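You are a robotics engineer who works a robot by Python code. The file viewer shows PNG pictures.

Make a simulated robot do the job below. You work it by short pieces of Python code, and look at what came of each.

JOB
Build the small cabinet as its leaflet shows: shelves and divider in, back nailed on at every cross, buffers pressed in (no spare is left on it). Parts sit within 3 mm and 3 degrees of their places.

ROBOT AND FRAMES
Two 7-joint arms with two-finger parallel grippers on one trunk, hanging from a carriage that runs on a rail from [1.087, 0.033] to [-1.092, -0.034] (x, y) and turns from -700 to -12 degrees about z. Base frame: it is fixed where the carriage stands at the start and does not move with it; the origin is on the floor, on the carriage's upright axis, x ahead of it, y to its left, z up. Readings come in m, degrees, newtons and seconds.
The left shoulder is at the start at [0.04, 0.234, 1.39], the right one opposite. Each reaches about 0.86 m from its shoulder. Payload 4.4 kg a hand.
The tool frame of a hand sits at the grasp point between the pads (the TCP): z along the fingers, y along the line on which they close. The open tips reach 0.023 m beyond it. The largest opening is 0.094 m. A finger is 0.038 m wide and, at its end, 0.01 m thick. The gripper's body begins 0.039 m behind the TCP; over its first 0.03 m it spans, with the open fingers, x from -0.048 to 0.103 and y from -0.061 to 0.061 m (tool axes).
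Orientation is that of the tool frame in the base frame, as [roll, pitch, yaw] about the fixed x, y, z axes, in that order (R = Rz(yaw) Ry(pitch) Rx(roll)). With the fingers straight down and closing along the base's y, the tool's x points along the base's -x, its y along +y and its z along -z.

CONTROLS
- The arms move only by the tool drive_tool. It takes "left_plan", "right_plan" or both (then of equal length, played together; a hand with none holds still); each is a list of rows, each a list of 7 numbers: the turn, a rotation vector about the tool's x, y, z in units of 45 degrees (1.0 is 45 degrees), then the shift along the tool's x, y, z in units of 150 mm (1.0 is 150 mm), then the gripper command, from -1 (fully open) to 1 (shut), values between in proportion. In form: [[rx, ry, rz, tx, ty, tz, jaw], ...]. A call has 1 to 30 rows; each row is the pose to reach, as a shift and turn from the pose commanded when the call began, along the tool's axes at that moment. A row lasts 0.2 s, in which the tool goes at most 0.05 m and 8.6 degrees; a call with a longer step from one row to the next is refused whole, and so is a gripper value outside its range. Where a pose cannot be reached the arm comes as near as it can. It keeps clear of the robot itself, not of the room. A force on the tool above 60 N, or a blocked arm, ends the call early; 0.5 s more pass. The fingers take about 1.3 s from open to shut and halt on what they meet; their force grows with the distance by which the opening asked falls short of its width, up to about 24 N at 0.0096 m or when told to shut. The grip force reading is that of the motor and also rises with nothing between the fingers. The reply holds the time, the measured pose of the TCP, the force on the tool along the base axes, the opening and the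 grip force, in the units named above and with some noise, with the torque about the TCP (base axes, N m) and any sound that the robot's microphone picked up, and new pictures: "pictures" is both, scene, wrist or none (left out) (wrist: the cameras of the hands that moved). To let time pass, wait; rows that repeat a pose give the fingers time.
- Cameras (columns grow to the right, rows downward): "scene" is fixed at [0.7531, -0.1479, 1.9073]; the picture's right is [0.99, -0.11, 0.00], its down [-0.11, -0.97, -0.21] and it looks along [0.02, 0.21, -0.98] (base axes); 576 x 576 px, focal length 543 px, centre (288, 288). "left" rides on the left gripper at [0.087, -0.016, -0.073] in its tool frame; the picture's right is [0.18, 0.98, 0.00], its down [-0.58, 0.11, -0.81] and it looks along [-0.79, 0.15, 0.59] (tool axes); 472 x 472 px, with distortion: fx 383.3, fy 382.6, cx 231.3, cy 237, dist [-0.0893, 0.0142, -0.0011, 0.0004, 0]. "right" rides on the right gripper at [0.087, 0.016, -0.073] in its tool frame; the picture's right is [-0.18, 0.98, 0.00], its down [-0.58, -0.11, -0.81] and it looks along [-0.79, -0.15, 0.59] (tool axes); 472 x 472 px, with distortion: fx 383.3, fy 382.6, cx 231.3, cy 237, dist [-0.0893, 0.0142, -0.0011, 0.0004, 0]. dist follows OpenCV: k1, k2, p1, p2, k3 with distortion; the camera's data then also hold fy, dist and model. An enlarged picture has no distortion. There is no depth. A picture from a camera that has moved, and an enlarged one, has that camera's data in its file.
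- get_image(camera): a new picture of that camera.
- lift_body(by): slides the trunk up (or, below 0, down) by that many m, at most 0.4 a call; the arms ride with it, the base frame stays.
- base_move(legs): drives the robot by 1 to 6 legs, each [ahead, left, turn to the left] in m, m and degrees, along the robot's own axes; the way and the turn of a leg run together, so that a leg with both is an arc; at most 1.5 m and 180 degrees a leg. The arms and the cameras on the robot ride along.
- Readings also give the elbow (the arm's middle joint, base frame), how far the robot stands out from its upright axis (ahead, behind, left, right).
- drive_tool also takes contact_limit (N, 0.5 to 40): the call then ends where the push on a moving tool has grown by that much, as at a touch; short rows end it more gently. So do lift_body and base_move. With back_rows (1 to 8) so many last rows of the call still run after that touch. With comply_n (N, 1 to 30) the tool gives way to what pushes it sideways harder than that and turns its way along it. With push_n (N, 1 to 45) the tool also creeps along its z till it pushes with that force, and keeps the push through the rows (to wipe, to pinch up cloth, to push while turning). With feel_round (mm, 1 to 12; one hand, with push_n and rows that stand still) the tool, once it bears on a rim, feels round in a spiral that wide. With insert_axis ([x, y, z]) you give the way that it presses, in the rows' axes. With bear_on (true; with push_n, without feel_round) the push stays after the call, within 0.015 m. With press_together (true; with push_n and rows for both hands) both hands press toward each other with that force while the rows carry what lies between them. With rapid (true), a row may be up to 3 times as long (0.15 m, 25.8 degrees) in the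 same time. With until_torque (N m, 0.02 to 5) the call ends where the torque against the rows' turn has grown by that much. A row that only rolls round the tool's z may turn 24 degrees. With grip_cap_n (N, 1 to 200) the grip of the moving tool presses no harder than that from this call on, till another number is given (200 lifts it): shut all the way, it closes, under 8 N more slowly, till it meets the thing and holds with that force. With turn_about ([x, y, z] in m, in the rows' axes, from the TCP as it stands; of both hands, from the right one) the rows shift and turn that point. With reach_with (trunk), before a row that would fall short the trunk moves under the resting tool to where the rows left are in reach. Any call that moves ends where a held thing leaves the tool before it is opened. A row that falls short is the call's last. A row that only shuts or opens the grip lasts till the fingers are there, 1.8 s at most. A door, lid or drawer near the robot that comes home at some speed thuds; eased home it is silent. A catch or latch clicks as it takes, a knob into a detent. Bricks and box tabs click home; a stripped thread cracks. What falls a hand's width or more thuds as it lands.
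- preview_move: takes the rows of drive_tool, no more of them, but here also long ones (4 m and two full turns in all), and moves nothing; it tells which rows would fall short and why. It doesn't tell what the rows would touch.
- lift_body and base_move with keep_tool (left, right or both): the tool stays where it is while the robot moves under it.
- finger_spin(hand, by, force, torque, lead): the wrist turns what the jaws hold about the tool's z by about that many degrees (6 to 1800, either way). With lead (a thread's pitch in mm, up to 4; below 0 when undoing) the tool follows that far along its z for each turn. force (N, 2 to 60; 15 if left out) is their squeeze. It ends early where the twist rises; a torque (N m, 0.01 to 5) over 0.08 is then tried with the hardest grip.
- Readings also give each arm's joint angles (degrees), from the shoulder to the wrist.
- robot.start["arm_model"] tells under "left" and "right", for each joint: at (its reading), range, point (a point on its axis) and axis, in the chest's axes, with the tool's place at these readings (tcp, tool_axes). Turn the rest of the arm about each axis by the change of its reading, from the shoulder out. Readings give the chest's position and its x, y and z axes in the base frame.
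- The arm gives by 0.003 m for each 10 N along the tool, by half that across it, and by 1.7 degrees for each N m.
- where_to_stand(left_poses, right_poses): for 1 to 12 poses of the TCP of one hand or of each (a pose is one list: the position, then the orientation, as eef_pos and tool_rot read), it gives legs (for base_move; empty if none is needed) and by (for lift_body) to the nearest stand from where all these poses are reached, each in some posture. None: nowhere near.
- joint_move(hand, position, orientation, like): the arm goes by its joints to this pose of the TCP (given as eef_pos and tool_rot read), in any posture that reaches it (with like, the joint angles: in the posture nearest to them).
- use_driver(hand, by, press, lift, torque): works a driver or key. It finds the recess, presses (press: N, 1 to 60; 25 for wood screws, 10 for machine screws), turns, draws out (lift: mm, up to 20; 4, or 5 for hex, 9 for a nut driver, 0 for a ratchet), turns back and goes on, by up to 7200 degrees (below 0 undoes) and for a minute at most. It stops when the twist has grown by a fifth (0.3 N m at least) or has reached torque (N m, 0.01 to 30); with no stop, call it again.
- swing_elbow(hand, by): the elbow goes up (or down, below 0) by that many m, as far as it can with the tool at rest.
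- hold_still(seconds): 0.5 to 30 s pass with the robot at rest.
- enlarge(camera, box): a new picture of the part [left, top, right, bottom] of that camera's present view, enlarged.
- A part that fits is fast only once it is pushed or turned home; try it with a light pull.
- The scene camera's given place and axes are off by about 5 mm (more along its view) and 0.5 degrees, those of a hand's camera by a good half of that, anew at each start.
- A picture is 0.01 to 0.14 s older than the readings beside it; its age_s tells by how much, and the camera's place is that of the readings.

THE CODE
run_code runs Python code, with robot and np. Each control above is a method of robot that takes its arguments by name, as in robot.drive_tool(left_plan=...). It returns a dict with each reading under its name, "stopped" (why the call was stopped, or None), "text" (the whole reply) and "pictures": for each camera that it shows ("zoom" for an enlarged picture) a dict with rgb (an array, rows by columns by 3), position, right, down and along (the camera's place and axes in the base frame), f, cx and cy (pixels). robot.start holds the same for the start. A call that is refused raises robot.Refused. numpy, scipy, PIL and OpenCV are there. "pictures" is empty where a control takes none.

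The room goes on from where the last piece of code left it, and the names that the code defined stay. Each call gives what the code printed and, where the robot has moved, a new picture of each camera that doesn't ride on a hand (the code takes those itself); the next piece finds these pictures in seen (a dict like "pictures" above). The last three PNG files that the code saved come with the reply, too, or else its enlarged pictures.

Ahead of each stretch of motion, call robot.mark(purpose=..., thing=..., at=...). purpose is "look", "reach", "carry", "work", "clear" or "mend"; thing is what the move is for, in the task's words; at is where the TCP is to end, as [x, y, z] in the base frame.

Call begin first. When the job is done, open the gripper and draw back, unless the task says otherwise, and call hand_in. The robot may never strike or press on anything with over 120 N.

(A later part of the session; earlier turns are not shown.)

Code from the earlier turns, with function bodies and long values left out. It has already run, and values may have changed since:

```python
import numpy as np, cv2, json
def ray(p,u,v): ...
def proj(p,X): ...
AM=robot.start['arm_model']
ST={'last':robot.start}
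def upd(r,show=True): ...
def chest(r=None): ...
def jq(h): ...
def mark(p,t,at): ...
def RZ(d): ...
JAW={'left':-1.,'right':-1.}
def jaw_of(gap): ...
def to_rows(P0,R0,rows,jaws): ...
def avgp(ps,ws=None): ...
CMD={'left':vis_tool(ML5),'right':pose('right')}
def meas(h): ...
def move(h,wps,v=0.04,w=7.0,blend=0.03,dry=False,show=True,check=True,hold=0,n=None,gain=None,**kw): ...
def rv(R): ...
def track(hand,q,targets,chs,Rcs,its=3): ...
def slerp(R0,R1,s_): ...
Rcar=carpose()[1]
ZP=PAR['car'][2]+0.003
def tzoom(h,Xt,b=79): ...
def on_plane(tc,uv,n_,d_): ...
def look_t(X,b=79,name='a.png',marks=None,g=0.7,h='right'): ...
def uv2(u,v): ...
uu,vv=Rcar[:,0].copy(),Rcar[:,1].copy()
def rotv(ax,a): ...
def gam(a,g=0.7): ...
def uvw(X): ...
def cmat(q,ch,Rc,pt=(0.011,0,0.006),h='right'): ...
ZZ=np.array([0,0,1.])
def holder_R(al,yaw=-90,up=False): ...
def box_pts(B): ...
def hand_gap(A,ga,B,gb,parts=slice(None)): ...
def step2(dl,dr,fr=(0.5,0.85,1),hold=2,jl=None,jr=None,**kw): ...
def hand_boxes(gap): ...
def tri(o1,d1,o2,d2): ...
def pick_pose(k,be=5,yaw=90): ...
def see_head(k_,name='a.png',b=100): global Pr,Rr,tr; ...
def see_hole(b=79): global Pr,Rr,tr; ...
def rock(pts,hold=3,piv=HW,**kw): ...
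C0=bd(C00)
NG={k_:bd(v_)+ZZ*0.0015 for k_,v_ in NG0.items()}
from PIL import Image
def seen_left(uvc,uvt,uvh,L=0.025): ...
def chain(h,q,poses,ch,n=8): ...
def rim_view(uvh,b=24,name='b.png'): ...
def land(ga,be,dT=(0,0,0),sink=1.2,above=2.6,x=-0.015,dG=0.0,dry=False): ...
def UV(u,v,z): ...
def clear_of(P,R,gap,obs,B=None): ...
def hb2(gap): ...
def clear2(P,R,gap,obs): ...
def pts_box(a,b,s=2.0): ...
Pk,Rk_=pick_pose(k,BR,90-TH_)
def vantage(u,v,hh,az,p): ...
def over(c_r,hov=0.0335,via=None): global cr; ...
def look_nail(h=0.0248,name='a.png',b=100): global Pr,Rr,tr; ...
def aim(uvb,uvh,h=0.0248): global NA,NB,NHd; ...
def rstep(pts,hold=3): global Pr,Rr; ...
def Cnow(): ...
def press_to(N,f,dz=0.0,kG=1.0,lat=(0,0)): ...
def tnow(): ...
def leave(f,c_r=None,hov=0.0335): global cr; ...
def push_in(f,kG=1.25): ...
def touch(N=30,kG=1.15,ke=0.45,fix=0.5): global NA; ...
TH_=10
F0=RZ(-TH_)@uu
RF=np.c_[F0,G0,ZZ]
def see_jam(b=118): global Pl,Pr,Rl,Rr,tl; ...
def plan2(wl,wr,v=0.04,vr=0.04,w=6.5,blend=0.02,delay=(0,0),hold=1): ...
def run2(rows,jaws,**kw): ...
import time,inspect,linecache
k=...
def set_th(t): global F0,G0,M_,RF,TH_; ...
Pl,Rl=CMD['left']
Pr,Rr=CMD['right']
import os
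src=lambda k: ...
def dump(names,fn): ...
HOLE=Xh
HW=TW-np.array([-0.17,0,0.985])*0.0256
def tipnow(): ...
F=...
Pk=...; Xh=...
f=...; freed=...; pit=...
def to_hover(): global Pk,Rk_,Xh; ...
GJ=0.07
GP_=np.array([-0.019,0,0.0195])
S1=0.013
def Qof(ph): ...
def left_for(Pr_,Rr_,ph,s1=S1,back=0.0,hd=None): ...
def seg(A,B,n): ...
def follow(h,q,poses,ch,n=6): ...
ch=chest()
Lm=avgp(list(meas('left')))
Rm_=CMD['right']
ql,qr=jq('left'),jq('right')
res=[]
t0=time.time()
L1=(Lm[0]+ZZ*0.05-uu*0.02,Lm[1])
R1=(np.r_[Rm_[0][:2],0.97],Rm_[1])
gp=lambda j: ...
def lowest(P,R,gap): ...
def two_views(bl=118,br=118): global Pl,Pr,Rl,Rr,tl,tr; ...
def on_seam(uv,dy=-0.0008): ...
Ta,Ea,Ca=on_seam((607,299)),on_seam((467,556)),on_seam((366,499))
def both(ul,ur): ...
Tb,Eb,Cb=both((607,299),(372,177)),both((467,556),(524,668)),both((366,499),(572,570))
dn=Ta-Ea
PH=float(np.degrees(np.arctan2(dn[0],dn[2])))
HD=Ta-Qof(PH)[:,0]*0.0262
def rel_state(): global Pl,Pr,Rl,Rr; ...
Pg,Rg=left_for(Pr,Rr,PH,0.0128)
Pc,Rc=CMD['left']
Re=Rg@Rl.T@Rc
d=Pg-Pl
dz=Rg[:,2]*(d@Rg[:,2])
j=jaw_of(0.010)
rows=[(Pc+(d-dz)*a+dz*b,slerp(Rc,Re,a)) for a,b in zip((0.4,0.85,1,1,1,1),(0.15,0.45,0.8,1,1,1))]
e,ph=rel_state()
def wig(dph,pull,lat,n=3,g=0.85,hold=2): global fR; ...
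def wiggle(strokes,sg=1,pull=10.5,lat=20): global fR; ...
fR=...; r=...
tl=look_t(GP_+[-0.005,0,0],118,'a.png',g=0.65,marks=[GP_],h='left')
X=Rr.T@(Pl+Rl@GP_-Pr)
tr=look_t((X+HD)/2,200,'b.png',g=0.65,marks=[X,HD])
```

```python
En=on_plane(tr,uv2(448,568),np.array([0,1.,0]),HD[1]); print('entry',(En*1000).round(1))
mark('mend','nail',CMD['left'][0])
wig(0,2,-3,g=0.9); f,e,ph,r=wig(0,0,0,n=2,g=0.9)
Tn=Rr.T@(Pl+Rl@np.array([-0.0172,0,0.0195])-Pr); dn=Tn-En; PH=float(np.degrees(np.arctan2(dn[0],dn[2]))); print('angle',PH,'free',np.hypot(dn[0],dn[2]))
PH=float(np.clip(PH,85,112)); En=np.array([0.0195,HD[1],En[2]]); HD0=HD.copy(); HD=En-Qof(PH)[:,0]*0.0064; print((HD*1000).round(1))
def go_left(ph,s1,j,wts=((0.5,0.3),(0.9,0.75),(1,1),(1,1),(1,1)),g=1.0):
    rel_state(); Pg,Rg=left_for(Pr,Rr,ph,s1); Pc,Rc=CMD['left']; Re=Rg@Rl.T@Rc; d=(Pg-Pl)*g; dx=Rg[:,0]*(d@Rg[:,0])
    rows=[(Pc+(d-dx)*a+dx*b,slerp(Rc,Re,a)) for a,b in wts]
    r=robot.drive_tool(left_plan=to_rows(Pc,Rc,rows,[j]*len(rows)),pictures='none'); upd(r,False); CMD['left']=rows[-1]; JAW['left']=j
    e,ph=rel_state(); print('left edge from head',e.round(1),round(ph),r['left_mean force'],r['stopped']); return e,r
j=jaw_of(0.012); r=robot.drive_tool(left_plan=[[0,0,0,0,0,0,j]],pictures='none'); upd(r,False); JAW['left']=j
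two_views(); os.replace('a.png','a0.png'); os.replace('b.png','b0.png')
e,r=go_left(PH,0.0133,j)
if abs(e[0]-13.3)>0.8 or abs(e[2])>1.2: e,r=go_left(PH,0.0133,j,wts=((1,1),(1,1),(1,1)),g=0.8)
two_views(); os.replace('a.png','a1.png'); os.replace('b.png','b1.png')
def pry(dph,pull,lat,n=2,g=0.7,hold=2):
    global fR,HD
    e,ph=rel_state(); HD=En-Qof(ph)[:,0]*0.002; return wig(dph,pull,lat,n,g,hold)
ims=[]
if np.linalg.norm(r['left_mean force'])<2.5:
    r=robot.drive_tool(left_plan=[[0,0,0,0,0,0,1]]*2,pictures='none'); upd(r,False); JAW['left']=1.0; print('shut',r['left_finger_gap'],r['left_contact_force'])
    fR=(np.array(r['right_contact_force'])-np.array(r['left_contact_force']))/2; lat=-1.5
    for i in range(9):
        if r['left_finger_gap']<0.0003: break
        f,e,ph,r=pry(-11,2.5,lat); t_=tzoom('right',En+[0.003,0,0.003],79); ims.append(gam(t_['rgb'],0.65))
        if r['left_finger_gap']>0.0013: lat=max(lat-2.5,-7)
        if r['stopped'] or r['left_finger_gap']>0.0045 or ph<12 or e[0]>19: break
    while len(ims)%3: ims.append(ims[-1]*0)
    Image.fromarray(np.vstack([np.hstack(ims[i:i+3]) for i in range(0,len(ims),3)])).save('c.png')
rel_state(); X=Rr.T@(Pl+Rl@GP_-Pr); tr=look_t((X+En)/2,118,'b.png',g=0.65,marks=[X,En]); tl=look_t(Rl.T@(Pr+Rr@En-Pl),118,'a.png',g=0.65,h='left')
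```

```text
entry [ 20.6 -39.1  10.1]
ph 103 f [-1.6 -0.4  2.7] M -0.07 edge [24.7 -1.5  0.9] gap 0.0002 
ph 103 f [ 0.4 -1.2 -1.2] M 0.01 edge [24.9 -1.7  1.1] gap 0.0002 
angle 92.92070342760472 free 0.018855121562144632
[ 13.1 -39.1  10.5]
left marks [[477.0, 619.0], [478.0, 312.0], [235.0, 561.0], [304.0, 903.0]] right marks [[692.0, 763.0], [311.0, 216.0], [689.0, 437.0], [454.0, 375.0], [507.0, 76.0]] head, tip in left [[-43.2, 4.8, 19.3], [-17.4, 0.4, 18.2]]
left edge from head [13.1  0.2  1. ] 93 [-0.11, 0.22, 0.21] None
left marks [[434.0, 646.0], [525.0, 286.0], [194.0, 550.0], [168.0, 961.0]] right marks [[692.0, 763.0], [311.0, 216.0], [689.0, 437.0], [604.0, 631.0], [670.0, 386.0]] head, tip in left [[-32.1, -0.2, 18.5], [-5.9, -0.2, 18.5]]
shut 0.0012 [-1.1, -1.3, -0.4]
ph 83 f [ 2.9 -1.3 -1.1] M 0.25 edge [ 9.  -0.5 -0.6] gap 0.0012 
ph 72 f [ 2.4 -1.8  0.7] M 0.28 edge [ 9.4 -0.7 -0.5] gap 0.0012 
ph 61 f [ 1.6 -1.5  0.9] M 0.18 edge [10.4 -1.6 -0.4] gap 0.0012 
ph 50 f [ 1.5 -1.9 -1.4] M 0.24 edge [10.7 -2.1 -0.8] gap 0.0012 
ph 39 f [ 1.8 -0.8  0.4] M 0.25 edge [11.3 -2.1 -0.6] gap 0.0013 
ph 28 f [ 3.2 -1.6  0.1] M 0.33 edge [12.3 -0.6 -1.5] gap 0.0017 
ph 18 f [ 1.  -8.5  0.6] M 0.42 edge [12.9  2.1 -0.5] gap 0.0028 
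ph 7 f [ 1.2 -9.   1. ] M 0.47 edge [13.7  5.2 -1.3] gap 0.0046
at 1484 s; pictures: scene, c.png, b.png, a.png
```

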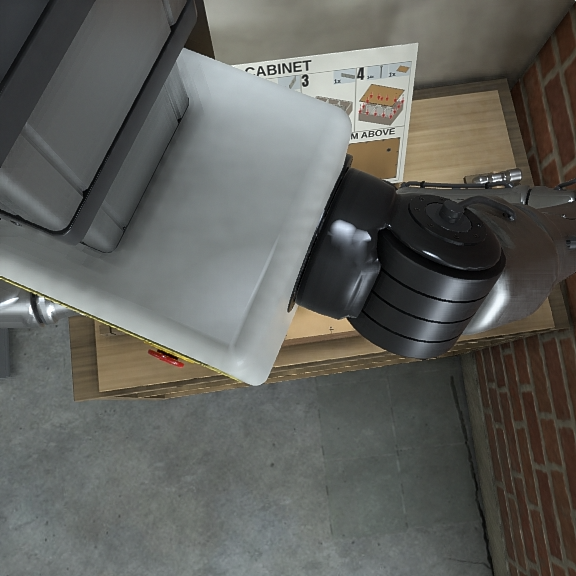

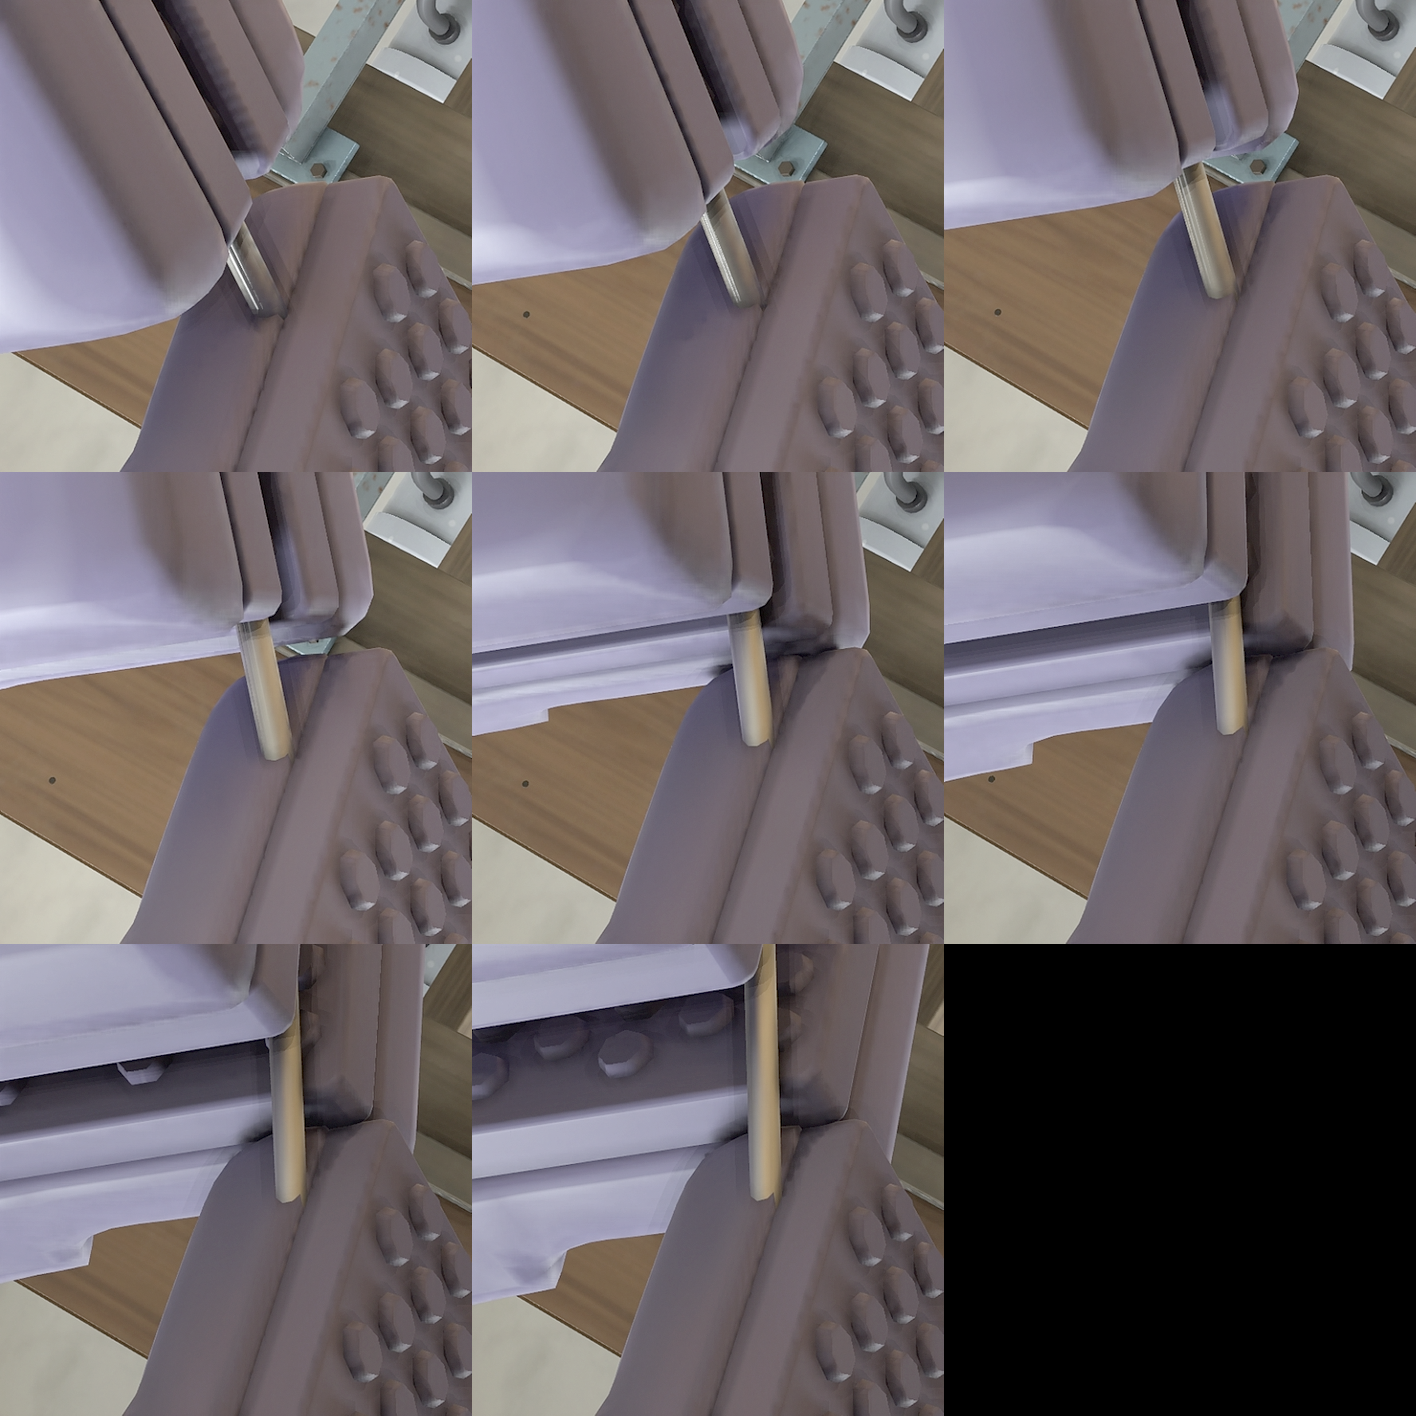

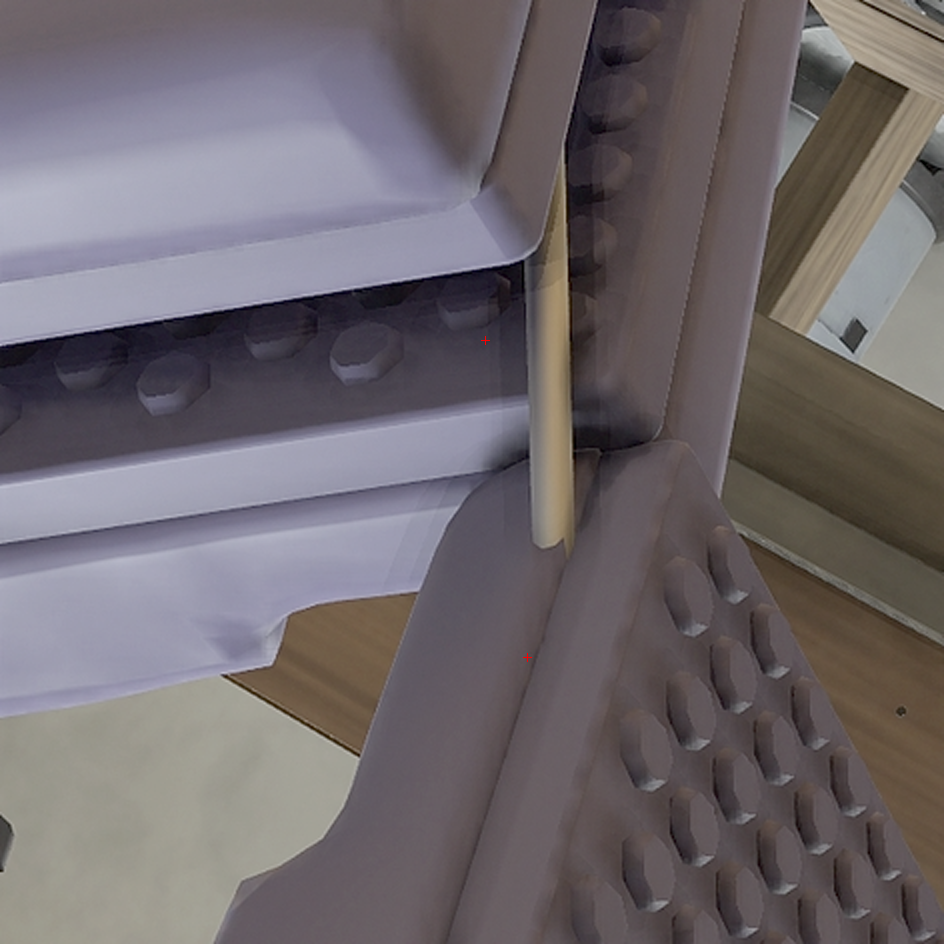

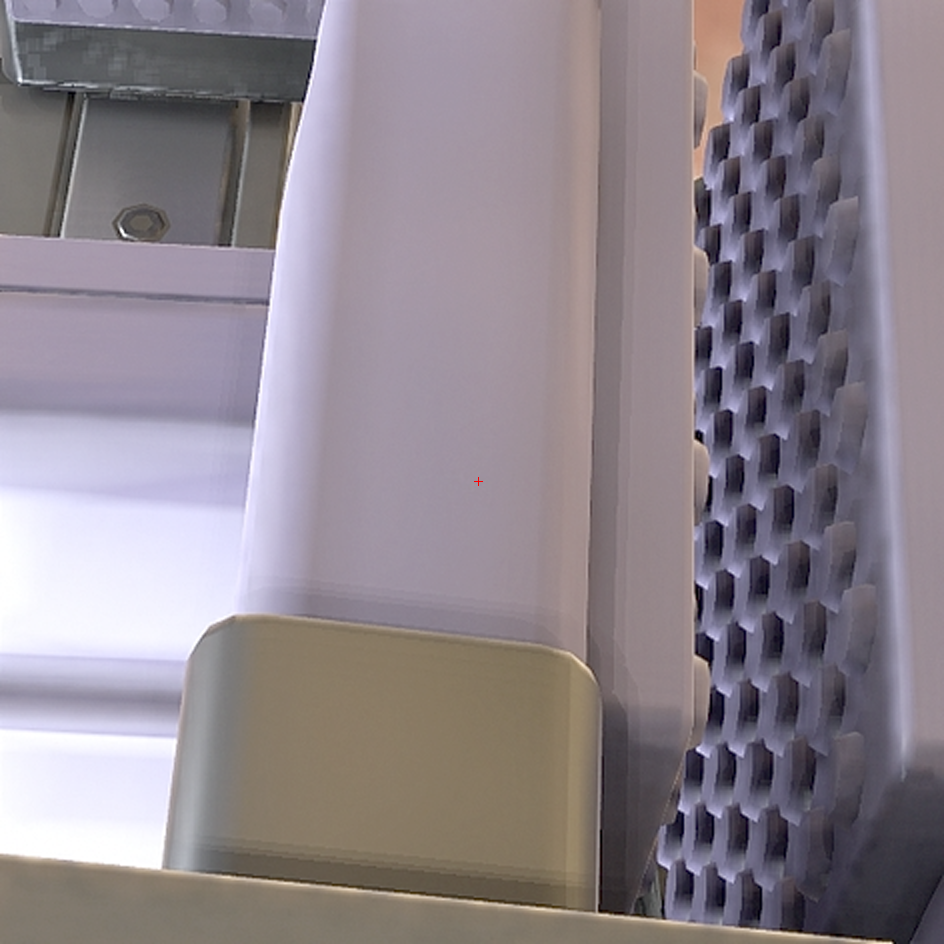

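```python
print(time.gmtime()[3:6]); mark('mend','nail',CMD['left'][0])
HD=np.array([0.0135,-0.0391,0.009])
f,e,ph,r=wig(15,-1,-2,n=3); f,e,ph,r=wig(16,-2,4,n=3); f,e,ph,r=wig(8,-2,15,n=3)
for i in range(4):
    if ph>74 or r['left_finger_gap']<0.0003 or r['stopped']: break
    f,e,ph,r=wig(min(12,78-ph),-2.5,13 if e[1]<1.5 else 9,n=2)
wig(0,0,2,g=0.9); f,e,ph,r=wig(0,0,0,n=2,g=0.9)
j=jaw_of(0.016); r=robot.drive_tool(left_plan=[[0,0,0,0,0,0,j]],pictures='none'); upd(r,False); JAW['left']=j
PH=float(ph+np.degrees(np.arctan2(e[1],e[0]))); print('angle about',PH); two_views(); os.replace('a.png','a0.png'); os.replace('b.png','b0.png')
GJ=0.094; HD=np.array([0.0135,-GJ/2-0.0041,0.009])
def frame_L(ph,th,ga,be,hs):
    d,n,y=Qof(ph).T; t,g,b=np.radians([th,ga,be]); d2=d*np.cos(t)-y*np.sin(t); y2=y*np.cos(t)+d*np.sin(t); fh=-y2*np.cos(g)+n*np.sin(g); m=n*np.cos(g)+y2*np.sin(g)
    z=-d2*np.cos(b)+m*np.sin(b); yl=fh*hs; x=np.cross(yl,z); sx=np.sign(x@(m*np.cos(b)+d2*np.sin(b)*-1 if b>1.2 else m))
    return np.c_[x,yl,z],np.array([sx*(0.019-0.005*(1-be/45.)),0,0.023]),d2,fh,m
def left_at(Pr_,Rr_,ph,th,be,hs,s1=0.0135,back=0.0,ga=20,off=0.0):
    Q,G,d2,fh,m=frame_L(ph,th,ga,be,hs); R=Rr_@Q; return Pr_+Rr_@(HD+d2*(s1+back)+fh*off)-R@G,R
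ch=chest(); Lm,Rm_=CMD['left'],CMD['right']; ql,qr=jq('left'),jq('right'); res=[]; t0=time.time()
L1=(Lm[0]-Lm[1][:,2]*0.05+ZZ*0.01,Lm[1]); R1=(Rm_[0]+uu*0.07+ZZ*0.04,Rm_[1])
for u0 in (-40,50):
  for p in (45,60,75):
    for az in (-20,10,40):
      for ro in range(-150,181,30):
        Rz_=holder_R(p,-90-az)@RZ(ro)
        for be in (0,30):
            Rr_=Rz_@frame_L(92,15,20,be,1)[0].T
            if Rr_[2,2]>0.05: continue
            Pr_=UV(u0,-30,1030)-Rr_@HD; b=follow('right',qr,[Rm_,R1,(Pr_,Rr_),(Pr_+Rr_[:,1]*0.04,Rr_)],ch)
            if b['err']>0.002 or b['mg']<6: continue
            for hs in (1,-1):
                a=follow('left',ql,[Lm,L1,left_at(Pr_,Rr_,PH,0,be,hs,back=0.03),left_at(Pr_,Rr_,PH,0,be,hs),left_at(Pr_,Rr_,PH,30,be,hs,off=0.04),left_at(Pr_,Rr_,115,30,be,hs,off=0.04)],ch)
                if a['err']>0.002 or a['Q'][:,1].min()<-8: continue
                res.append((min(a['mg'],b['mg'],18)-0.012*(a['tr']+b['tr']),u0,p,az,ro,be,hs,round(a['mg']),round(b['mg']),round(a['tr']),round(b['tr']),a['q'].round(0),b['q'].round(0),Pr_,Rr_))
res.sort(key=lambda r:-r[0]); print(len(res),round(time.time()-t0))
for r_ in res[:5]: print(r_[1:13])
import io,contextlib
def views2(bl=118,br=118):
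    global Pl,Rl,Pr,Rr,tl,tr
    Pl,Rl=avgp(list(meas('left'))); Pr,Rr=avgp(list(meas('right'))); d=Qof(PH)[:,0]
    mr=[HD,HD+d*0.0262,np.array([0.019,HD[1],0.023])]; ml=[Rl.T@(Pr+Rr@x-Pl) for x in mr]
    tl=look_t((ml[0]+ml[1])/2,bl,'a.png',g=0.65,marks=ml,h='left'); tr=look_t(HD+d*0.016,br,'b.png',g=0.65,marks=mr)
    print('left marks',(proj(tl,ml)*2+.5).round(0).tolist(),'right marks',(proj(tr,mr)*2+.5).round(0).tolist(),'head, tip in left',(np.array(ml[:2])*1000).round(1).tolist())
for r_ in res[:8]:
    Pr2,Rr2=r_[-2:]; BE,HS=r_[5:7]; Ls=left_at(Pr2,Rr2,PH,0,BE,HS,back=0.026)
    wl=[(L1[0],L1[1],jaw_of(0.024)),(Ls[0]-Ls[1][:,2]*0.07,slerp(L1[1],Ls[1],0.8)),(Ls[0]-Ls[1][:,2]*0.03,Ls[1]),Ls]; wr=[(R1[0],slerp(R1[1],Rr2,0.08),jaw_of(GJ)),(Pr2+uu*0.04,Rr2),(Pr2,Rr2)]
    buf=io.StringIO()
    with contextlib.redirect_stdout(buf): rows,jaws=plan2(wl,wr,v=0.025,vr=0.04,w=7.5,hold=2,delay=(0,2))
    hg=[hand_gap(a[:2],gp(ja),b[:2],gp(jb)) for a,b,ja,jb in zip(rows['left'],rows['right'],jaws['left'],jaws['right'])]
    lw=min((lowest(x[0],x[1],gp(j))-ZP)*1000 for h in rows for x,j in zip(rows[h],jaws[h]))
    later=[left_at(Pr2,Rr2,ph_,th_,BE,HS) for ph_ in (PH,95,115) for th_ in (0,30)]; g2=[round(hand_gap(x,0.001,(Pr2,Rr2),GJ,slice(2,None))*1000) for x in later]
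    lw2=min([(lowest(*left_at(Pr2,Rr2,ph_,30,BE,HS,off=0.048),0.001)-ZP)*1000 for ph_ in (PH,115)]+[(lowest(Pr2+Rr2[:,1]*0.048,Rr2,GJ)-ZP)*1000])
    pv=robot.preview_move(**{h+'_plan':to_rows(*CMD[h],rows[h][1::2],jaws[h][1::2]) for h in rows})['text']; a2a=float(buf.getvalue().split('arm to arm')[1])
    ok=min(hg[3:])>0.006 and lw>28 and lw2>25 and min(g2[1::2]+g2[:1])>4 and pv.startswith('every') and a2a>0.01
    print(r_[1:7],'gap',round(min(hg[3:]),4),'low',round(lw),round(lw2),g2,a2a,pv[:80],ok)
    if ok:
        print(buf.getvalue()); mark('mend','nail',Ls[0]); run2(rows,jaws); views2(); print(jq('left'),jq('right')); break
```

```text
(17, 1, 25)
ph 20 f [-0.9  6.3 -0.1] M 0.11 edge [15.1  4.7 -0.1] gap 0.002 
ph 35 f [ 0.   6.7 -1.3] M -0.31 edge [16.3 -0.7 -1.4] gap 0.0012 
ph 43 f [-1.3 15.9  2. ] M -0.24 edge [16.8  0.6 -1.3] gap 0.0011 
ph 55 f [-4.3 10.8  0.1] M -0.18 edge [16.2 -0.3 -0.6] gap 0.0011 
ph 67 f [-1.6 12.3 -0.5] M -0.22 edge [16.5 -0.5 -1.1] gap 0.0011 
ph 78 f [-4.  14.4  1.4] M -0.13 edge [16.8 -1.6 -0.3] gap 0.0011 
ph 79 f [ 2.5  1.  -3.1] M 0.04 edge [16.4 -0.8 -1.4] gap 0.0011 
ph 79 f [-3.9  1.9  1.8] M 0.04 edge [16.1 -0.7 -0.7] gap 0.0007 
angle about 76.82556451099288
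left marks [[447.0, 645.0], [507.0, 281.0], [212.0, 512.0], [37.0, 913.0]] right marks [[664.0, 829.0], [350.0, 162.0], [674.0, 483.0], [507.0, 701.0], [642.0, 474.0]] head, tip in left [[-30.9, -2.2, 20.5], [-4.8, -3.4, 20.2]]
48 6
(50, 45, 40, 180, 0, -1, 20, 14, 490, 383, array([ -6.,   4., -78., 110., -15., -68., -21.]), array([  18.,   74.,  -87.,  123.,  -34.,  -15., -112.]))
(-40, 45, 40, 180, 30, -1, 18, 14, 398, 526, array([ -9.,  17., -78., 122., -10., -68., -33.]), array([ -30.,   47.,  -34.,  110.,  -29.,   21., -131.]))
(-40, 60, 10, 180, 0, 1, 20, 10, 497, 213, array([   2.,   11., -103.,  110.,  -45.,  -76., -140.]), array([  50.,   54., -119.,  132.,    7.,  -39., -161.]))
(-40, 45, 10, -150, 30, -1, 18, 12, 356, 517, array([-29.,  12., -68., 114., -46., -51., -35.]), array([ -24.,   48.,  -38.,  108.,  -19.,   33., -156.]))
(-40, 75, 40, 150, 30, 1, 11, 14, 606, 242, array([ -25.,   16.,  -55.,  120., -153.,   49.,  -41.]), array([  42.,   59., -115.,  119.,   34.,  -14., -154.]))
(50, 45, 40, 180, 0, -1) gap 0.031 low 58 65 [38, 46, 13, 35, -13, 15] 0.054 every row is in reach True
19 rows; hand gaps [3, 9, 29, 46, 61, 66, 65, 53, 42, 41, 49, 42, 45, 44, 42, 34, 31, 31, 31]
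left 19 rows q [ 27.  13. -82. 101.  72. -50. -38.] elb [0.493 0.347 1.161] err 0.0 0.0 margin 18.0 j 4 {}
right 19 rows q [   9.   72.  -82.  126.  -35.  -20. -116.] elb [ 1.177 -0.208  1.348] err 0.0 0.0 margin 15.0 j 4 {}
arm to arm 0.054

None [0.6, -0.5, 0.0] [0.7, -0.1, -0.2] 0.0239 0.0944 ['heard: thud']
left marks [[474.0, 324.0], [476.0, 654.0], [594.0, 260.0]] right marks [[532.0, 873.0], [179.0, 234.0], [551.0, 536.0]] head, tip in left [[-17.6, 2.3, 58.5], [-17.5, 2.6, 32.3]]
[ 27.5  12.9 -83.  100.6  71.8 -50.  -38.4] [   8.4   72.5  -80.9  126.5  -31.2  -19.4 -118. ]
at 1497 s; pictures: scene, b0.png, a.png, b.png
```

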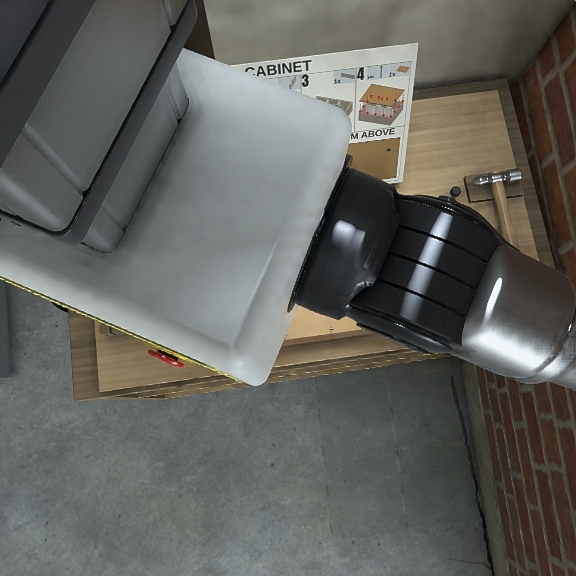

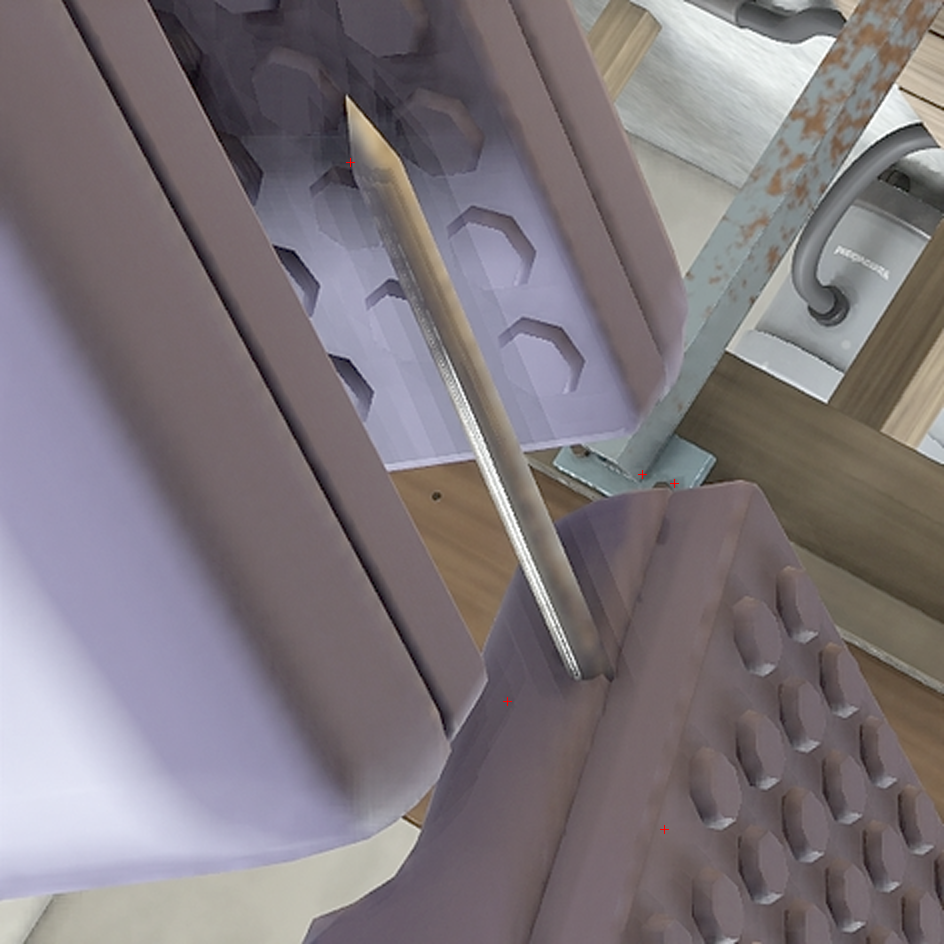

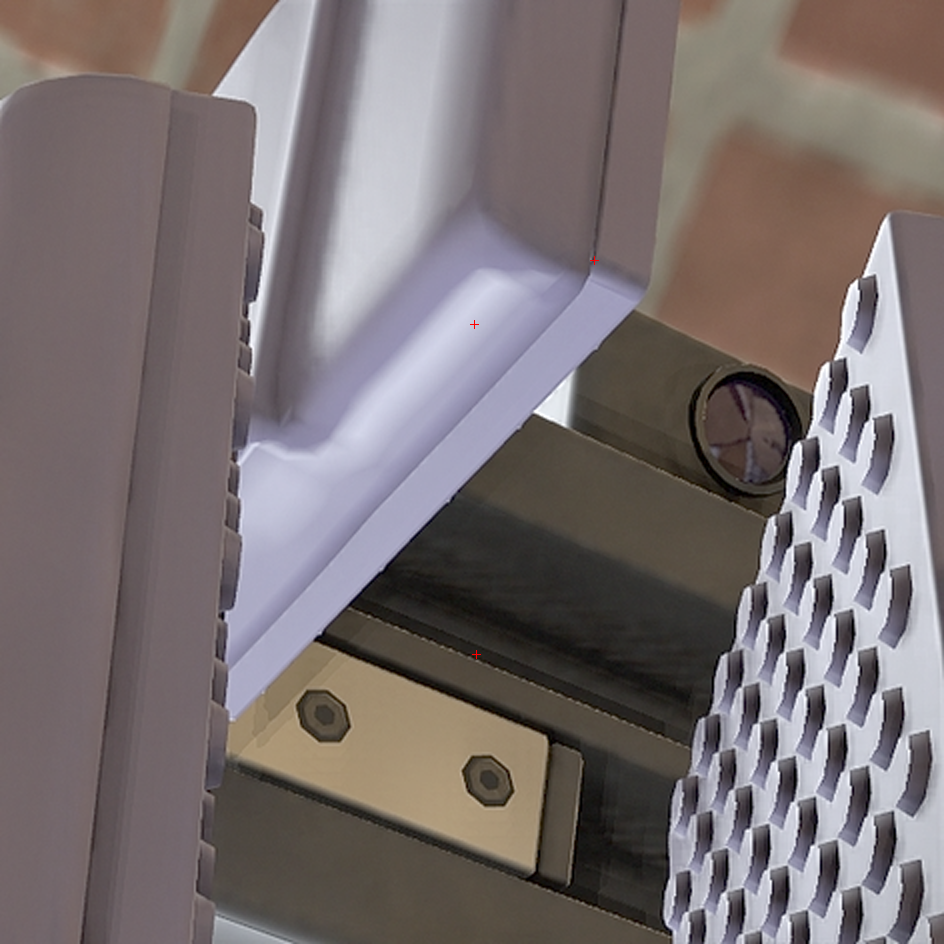

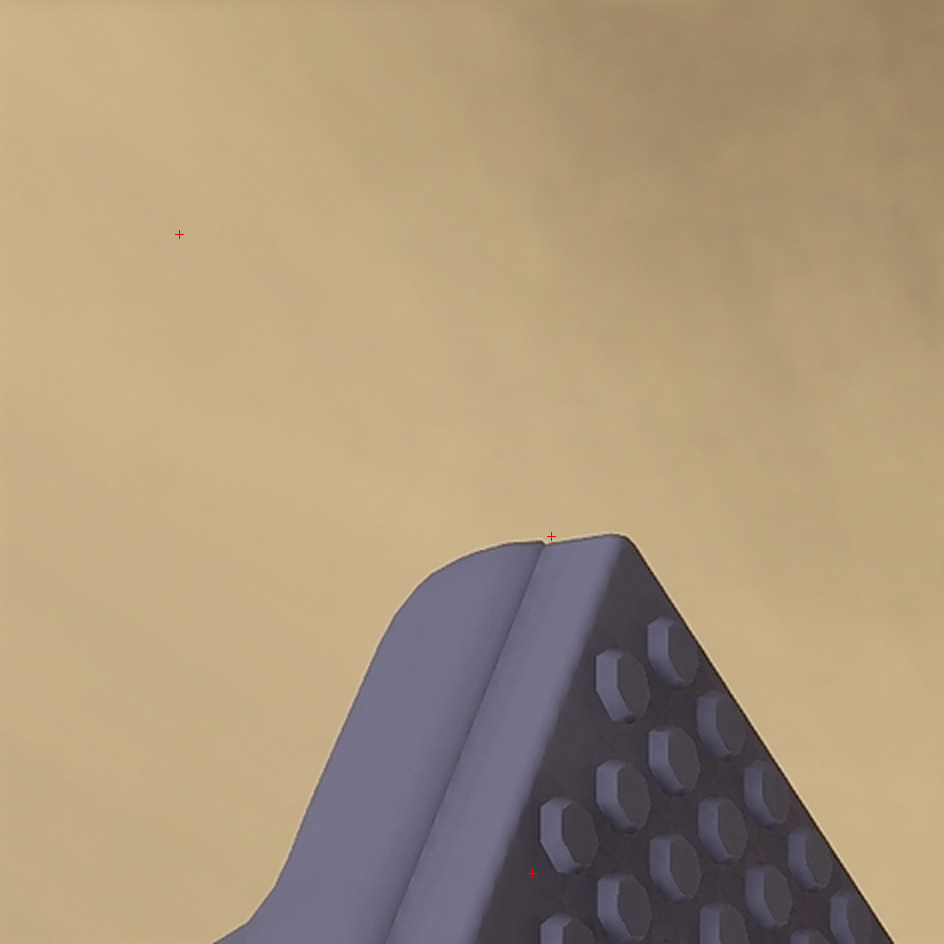

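```python
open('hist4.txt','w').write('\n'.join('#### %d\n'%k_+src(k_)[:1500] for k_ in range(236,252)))
dump('Rpit left_giving see_given meet hz toolcam camR hand_boxes head_blob gam given_tool pose'.split(),'help3.txt')
def mosaic(h,n=3,rows_=None):
    """the camera's whole view from n x n enlargements, as pinhole tiles"""
    W=576 if h=='scene' else 472; b=W//n; T=[]
    for i in (range(n) if rows_ is None else rows_):
        for j_ in range(n): T.append(robot.enlarge(camera=h,box=[j_*b,i*b,(j_+1)*b,(i+1)*b])['pictures']['zoom'])
    return T
def save_mosaic(T,n,name,g=0.75): Image.fromarray(gam(np.vstack([np.hstack([t['rgb'] for t in T[i:i+n]]) for i in range(0,len(T),n)]),g)).save(name)
def ortho(T,u0,u1,v0,v1,z,s=3.0,name=None,g=0.75,grid=50):
    U,V=np.meshgrid(np.arange(u0,u1,1/s),np.arange(v1,v0,-1/s)); X=np.r_[C0[:2],z*0.001]+(U.reshape(-1,1)*uu+V.reshape(-1,1)*vv)*0.001; out=np.zeros(U.shape+(3,),np.uint8)
    for t in T:
        p=proj(t,X).reshape(U.shape+(2,)).astype(np.float32); H,W=t['rgb'].shape[:2]; fr=((X-np.array(t['position']))@np.array(t['along'])>0).reshape(U.shape)
        m=fr&(p[...,0]>-0.6)&(p[...,0]<W-0.4)&(p[...,1]>-0.6)&(p[...,1]<H-0.4)
        if m.any(): out[m]=cv2.remap(t['rgb'],p[...,0],p[...,1],cv2.INTER_LINEAR,borderMode=cv2.BORDER_REPLICATE)[m]
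    out=np.ascontiguousarray(gam(out,g))
    if grid:
        for u in range(int(np.ceil(u0/grid))*grid,int(u1),grid): x=int((u-u0)*s); cv2.line(out,(x,0),(x,8),(255,0,0),1); cv2.putText(out,str(u),(x+2,20),0,0.45,(255,0,0),1)
        for v in range(int(np.ceil(v0/grid))*grid,int(v1),grid): y=int((v1-v)*s); cv2.line(out,(0,y),(8,y),(255,0,0),1); cv2.putText(out,str(v),(10,y+4),0,0.45,(255,0,0),1)
    if name: Image.fromarray(out).save(name)
    return out
T0=mosaic('right',3,(0,1)); save_mosaic(T0,3,'m0.png'); print('right camera',uvw(np.array(T0[0]['position'])),(Rcar.T@np.array(T0[0]['along'])).round(2))
ch=chest(); Pv,Rv=vantage(-340,-40,210,0,48); Lm=CMD['left']; Rm_=CMD['right']; best=None
for dz in (0.12,0.09,0.06,0.03):
    for du in (-0.06,-0.03,0.0,0.04):
        P2=Rm_[0]+ZZ*dz+uu*du; b=follow('right',jq('right'),[Rm_,(P2,Rm_[1])],ch)
        if best is None and b['err']<0.001 and b['mg']>5: best=P2
wl=[(Lm[0]-Lm[1][:,2]*0.04,Lm[1],jaw_of(0.03)),(Lm[0]*0.5+Pv*0.5+ZZ*0.0,slerp(Lm[1],Rv,0.5)),(Pv,Rv,jaw_of(0.06))]; wr=[(Rm_[0]+ZZ*0.02+uu*0.01,Rm_[1]),(best if best is not None else Rm_[0]+ZZ*0.02,Rm_[1])]
rows,jaws=plan2(wl,wr,v=0.04,vr=0.015,w=8,hold=1,delay=(0,5))
hg=min(hand_gap(a[:2],gp(ja),b[:2],gp(jb)) for a,b,ja,jb in zip(rows['left'],rows['right'],jaws['left'],jaws['right'])); lw=min((lowest(x[0],x[1],gp(j))-ZP)*1000 for h in rows for x,j in zip(rows[h],jaws[h]))
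fl=follow('left',jq('left'),[Lm]+[x[:2] for x in wl],ch); print(hg,lw,fl['err'],fl['Q'][:,1].min())
if hg>0.015 and lw>35 and fl['err']<0.003 and fl['Q'][:,1].min()>-9:
    mark('look','nail',Pv); run2(rows,jaws)
T1=mosaic('right',4,(0,1,2)); save_mosaic(T1,4,'m1.png'); T2=mosaic('left',3,(0,1)); save_mosaic(T2,3,'a.png')
ortho(T0,-260,260,-190,190,885.1,2.5,'b.png'); ortho(T1,-260,260,-190,190,885.1,2.5,'c.png'); print(jq('left'),jq('right'))
```

```text
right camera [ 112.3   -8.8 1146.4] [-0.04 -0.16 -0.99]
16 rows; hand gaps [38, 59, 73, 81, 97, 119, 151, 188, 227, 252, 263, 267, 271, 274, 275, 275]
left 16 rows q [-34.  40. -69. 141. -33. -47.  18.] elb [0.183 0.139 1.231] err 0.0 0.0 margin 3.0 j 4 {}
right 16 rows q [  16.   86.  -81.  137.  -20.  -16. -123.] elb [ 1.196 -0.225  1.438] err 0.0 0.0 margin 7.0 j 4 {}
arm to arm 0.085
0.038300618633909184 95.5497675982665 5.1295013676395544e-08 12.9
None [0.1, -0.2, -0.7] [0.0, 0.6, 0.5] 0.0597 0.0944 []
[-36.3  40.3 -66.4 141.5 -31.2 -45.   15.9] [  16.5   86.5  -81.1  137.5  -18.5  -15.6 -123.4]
at 1501 s; pictures: scene, a.png, b.png, c.png
```

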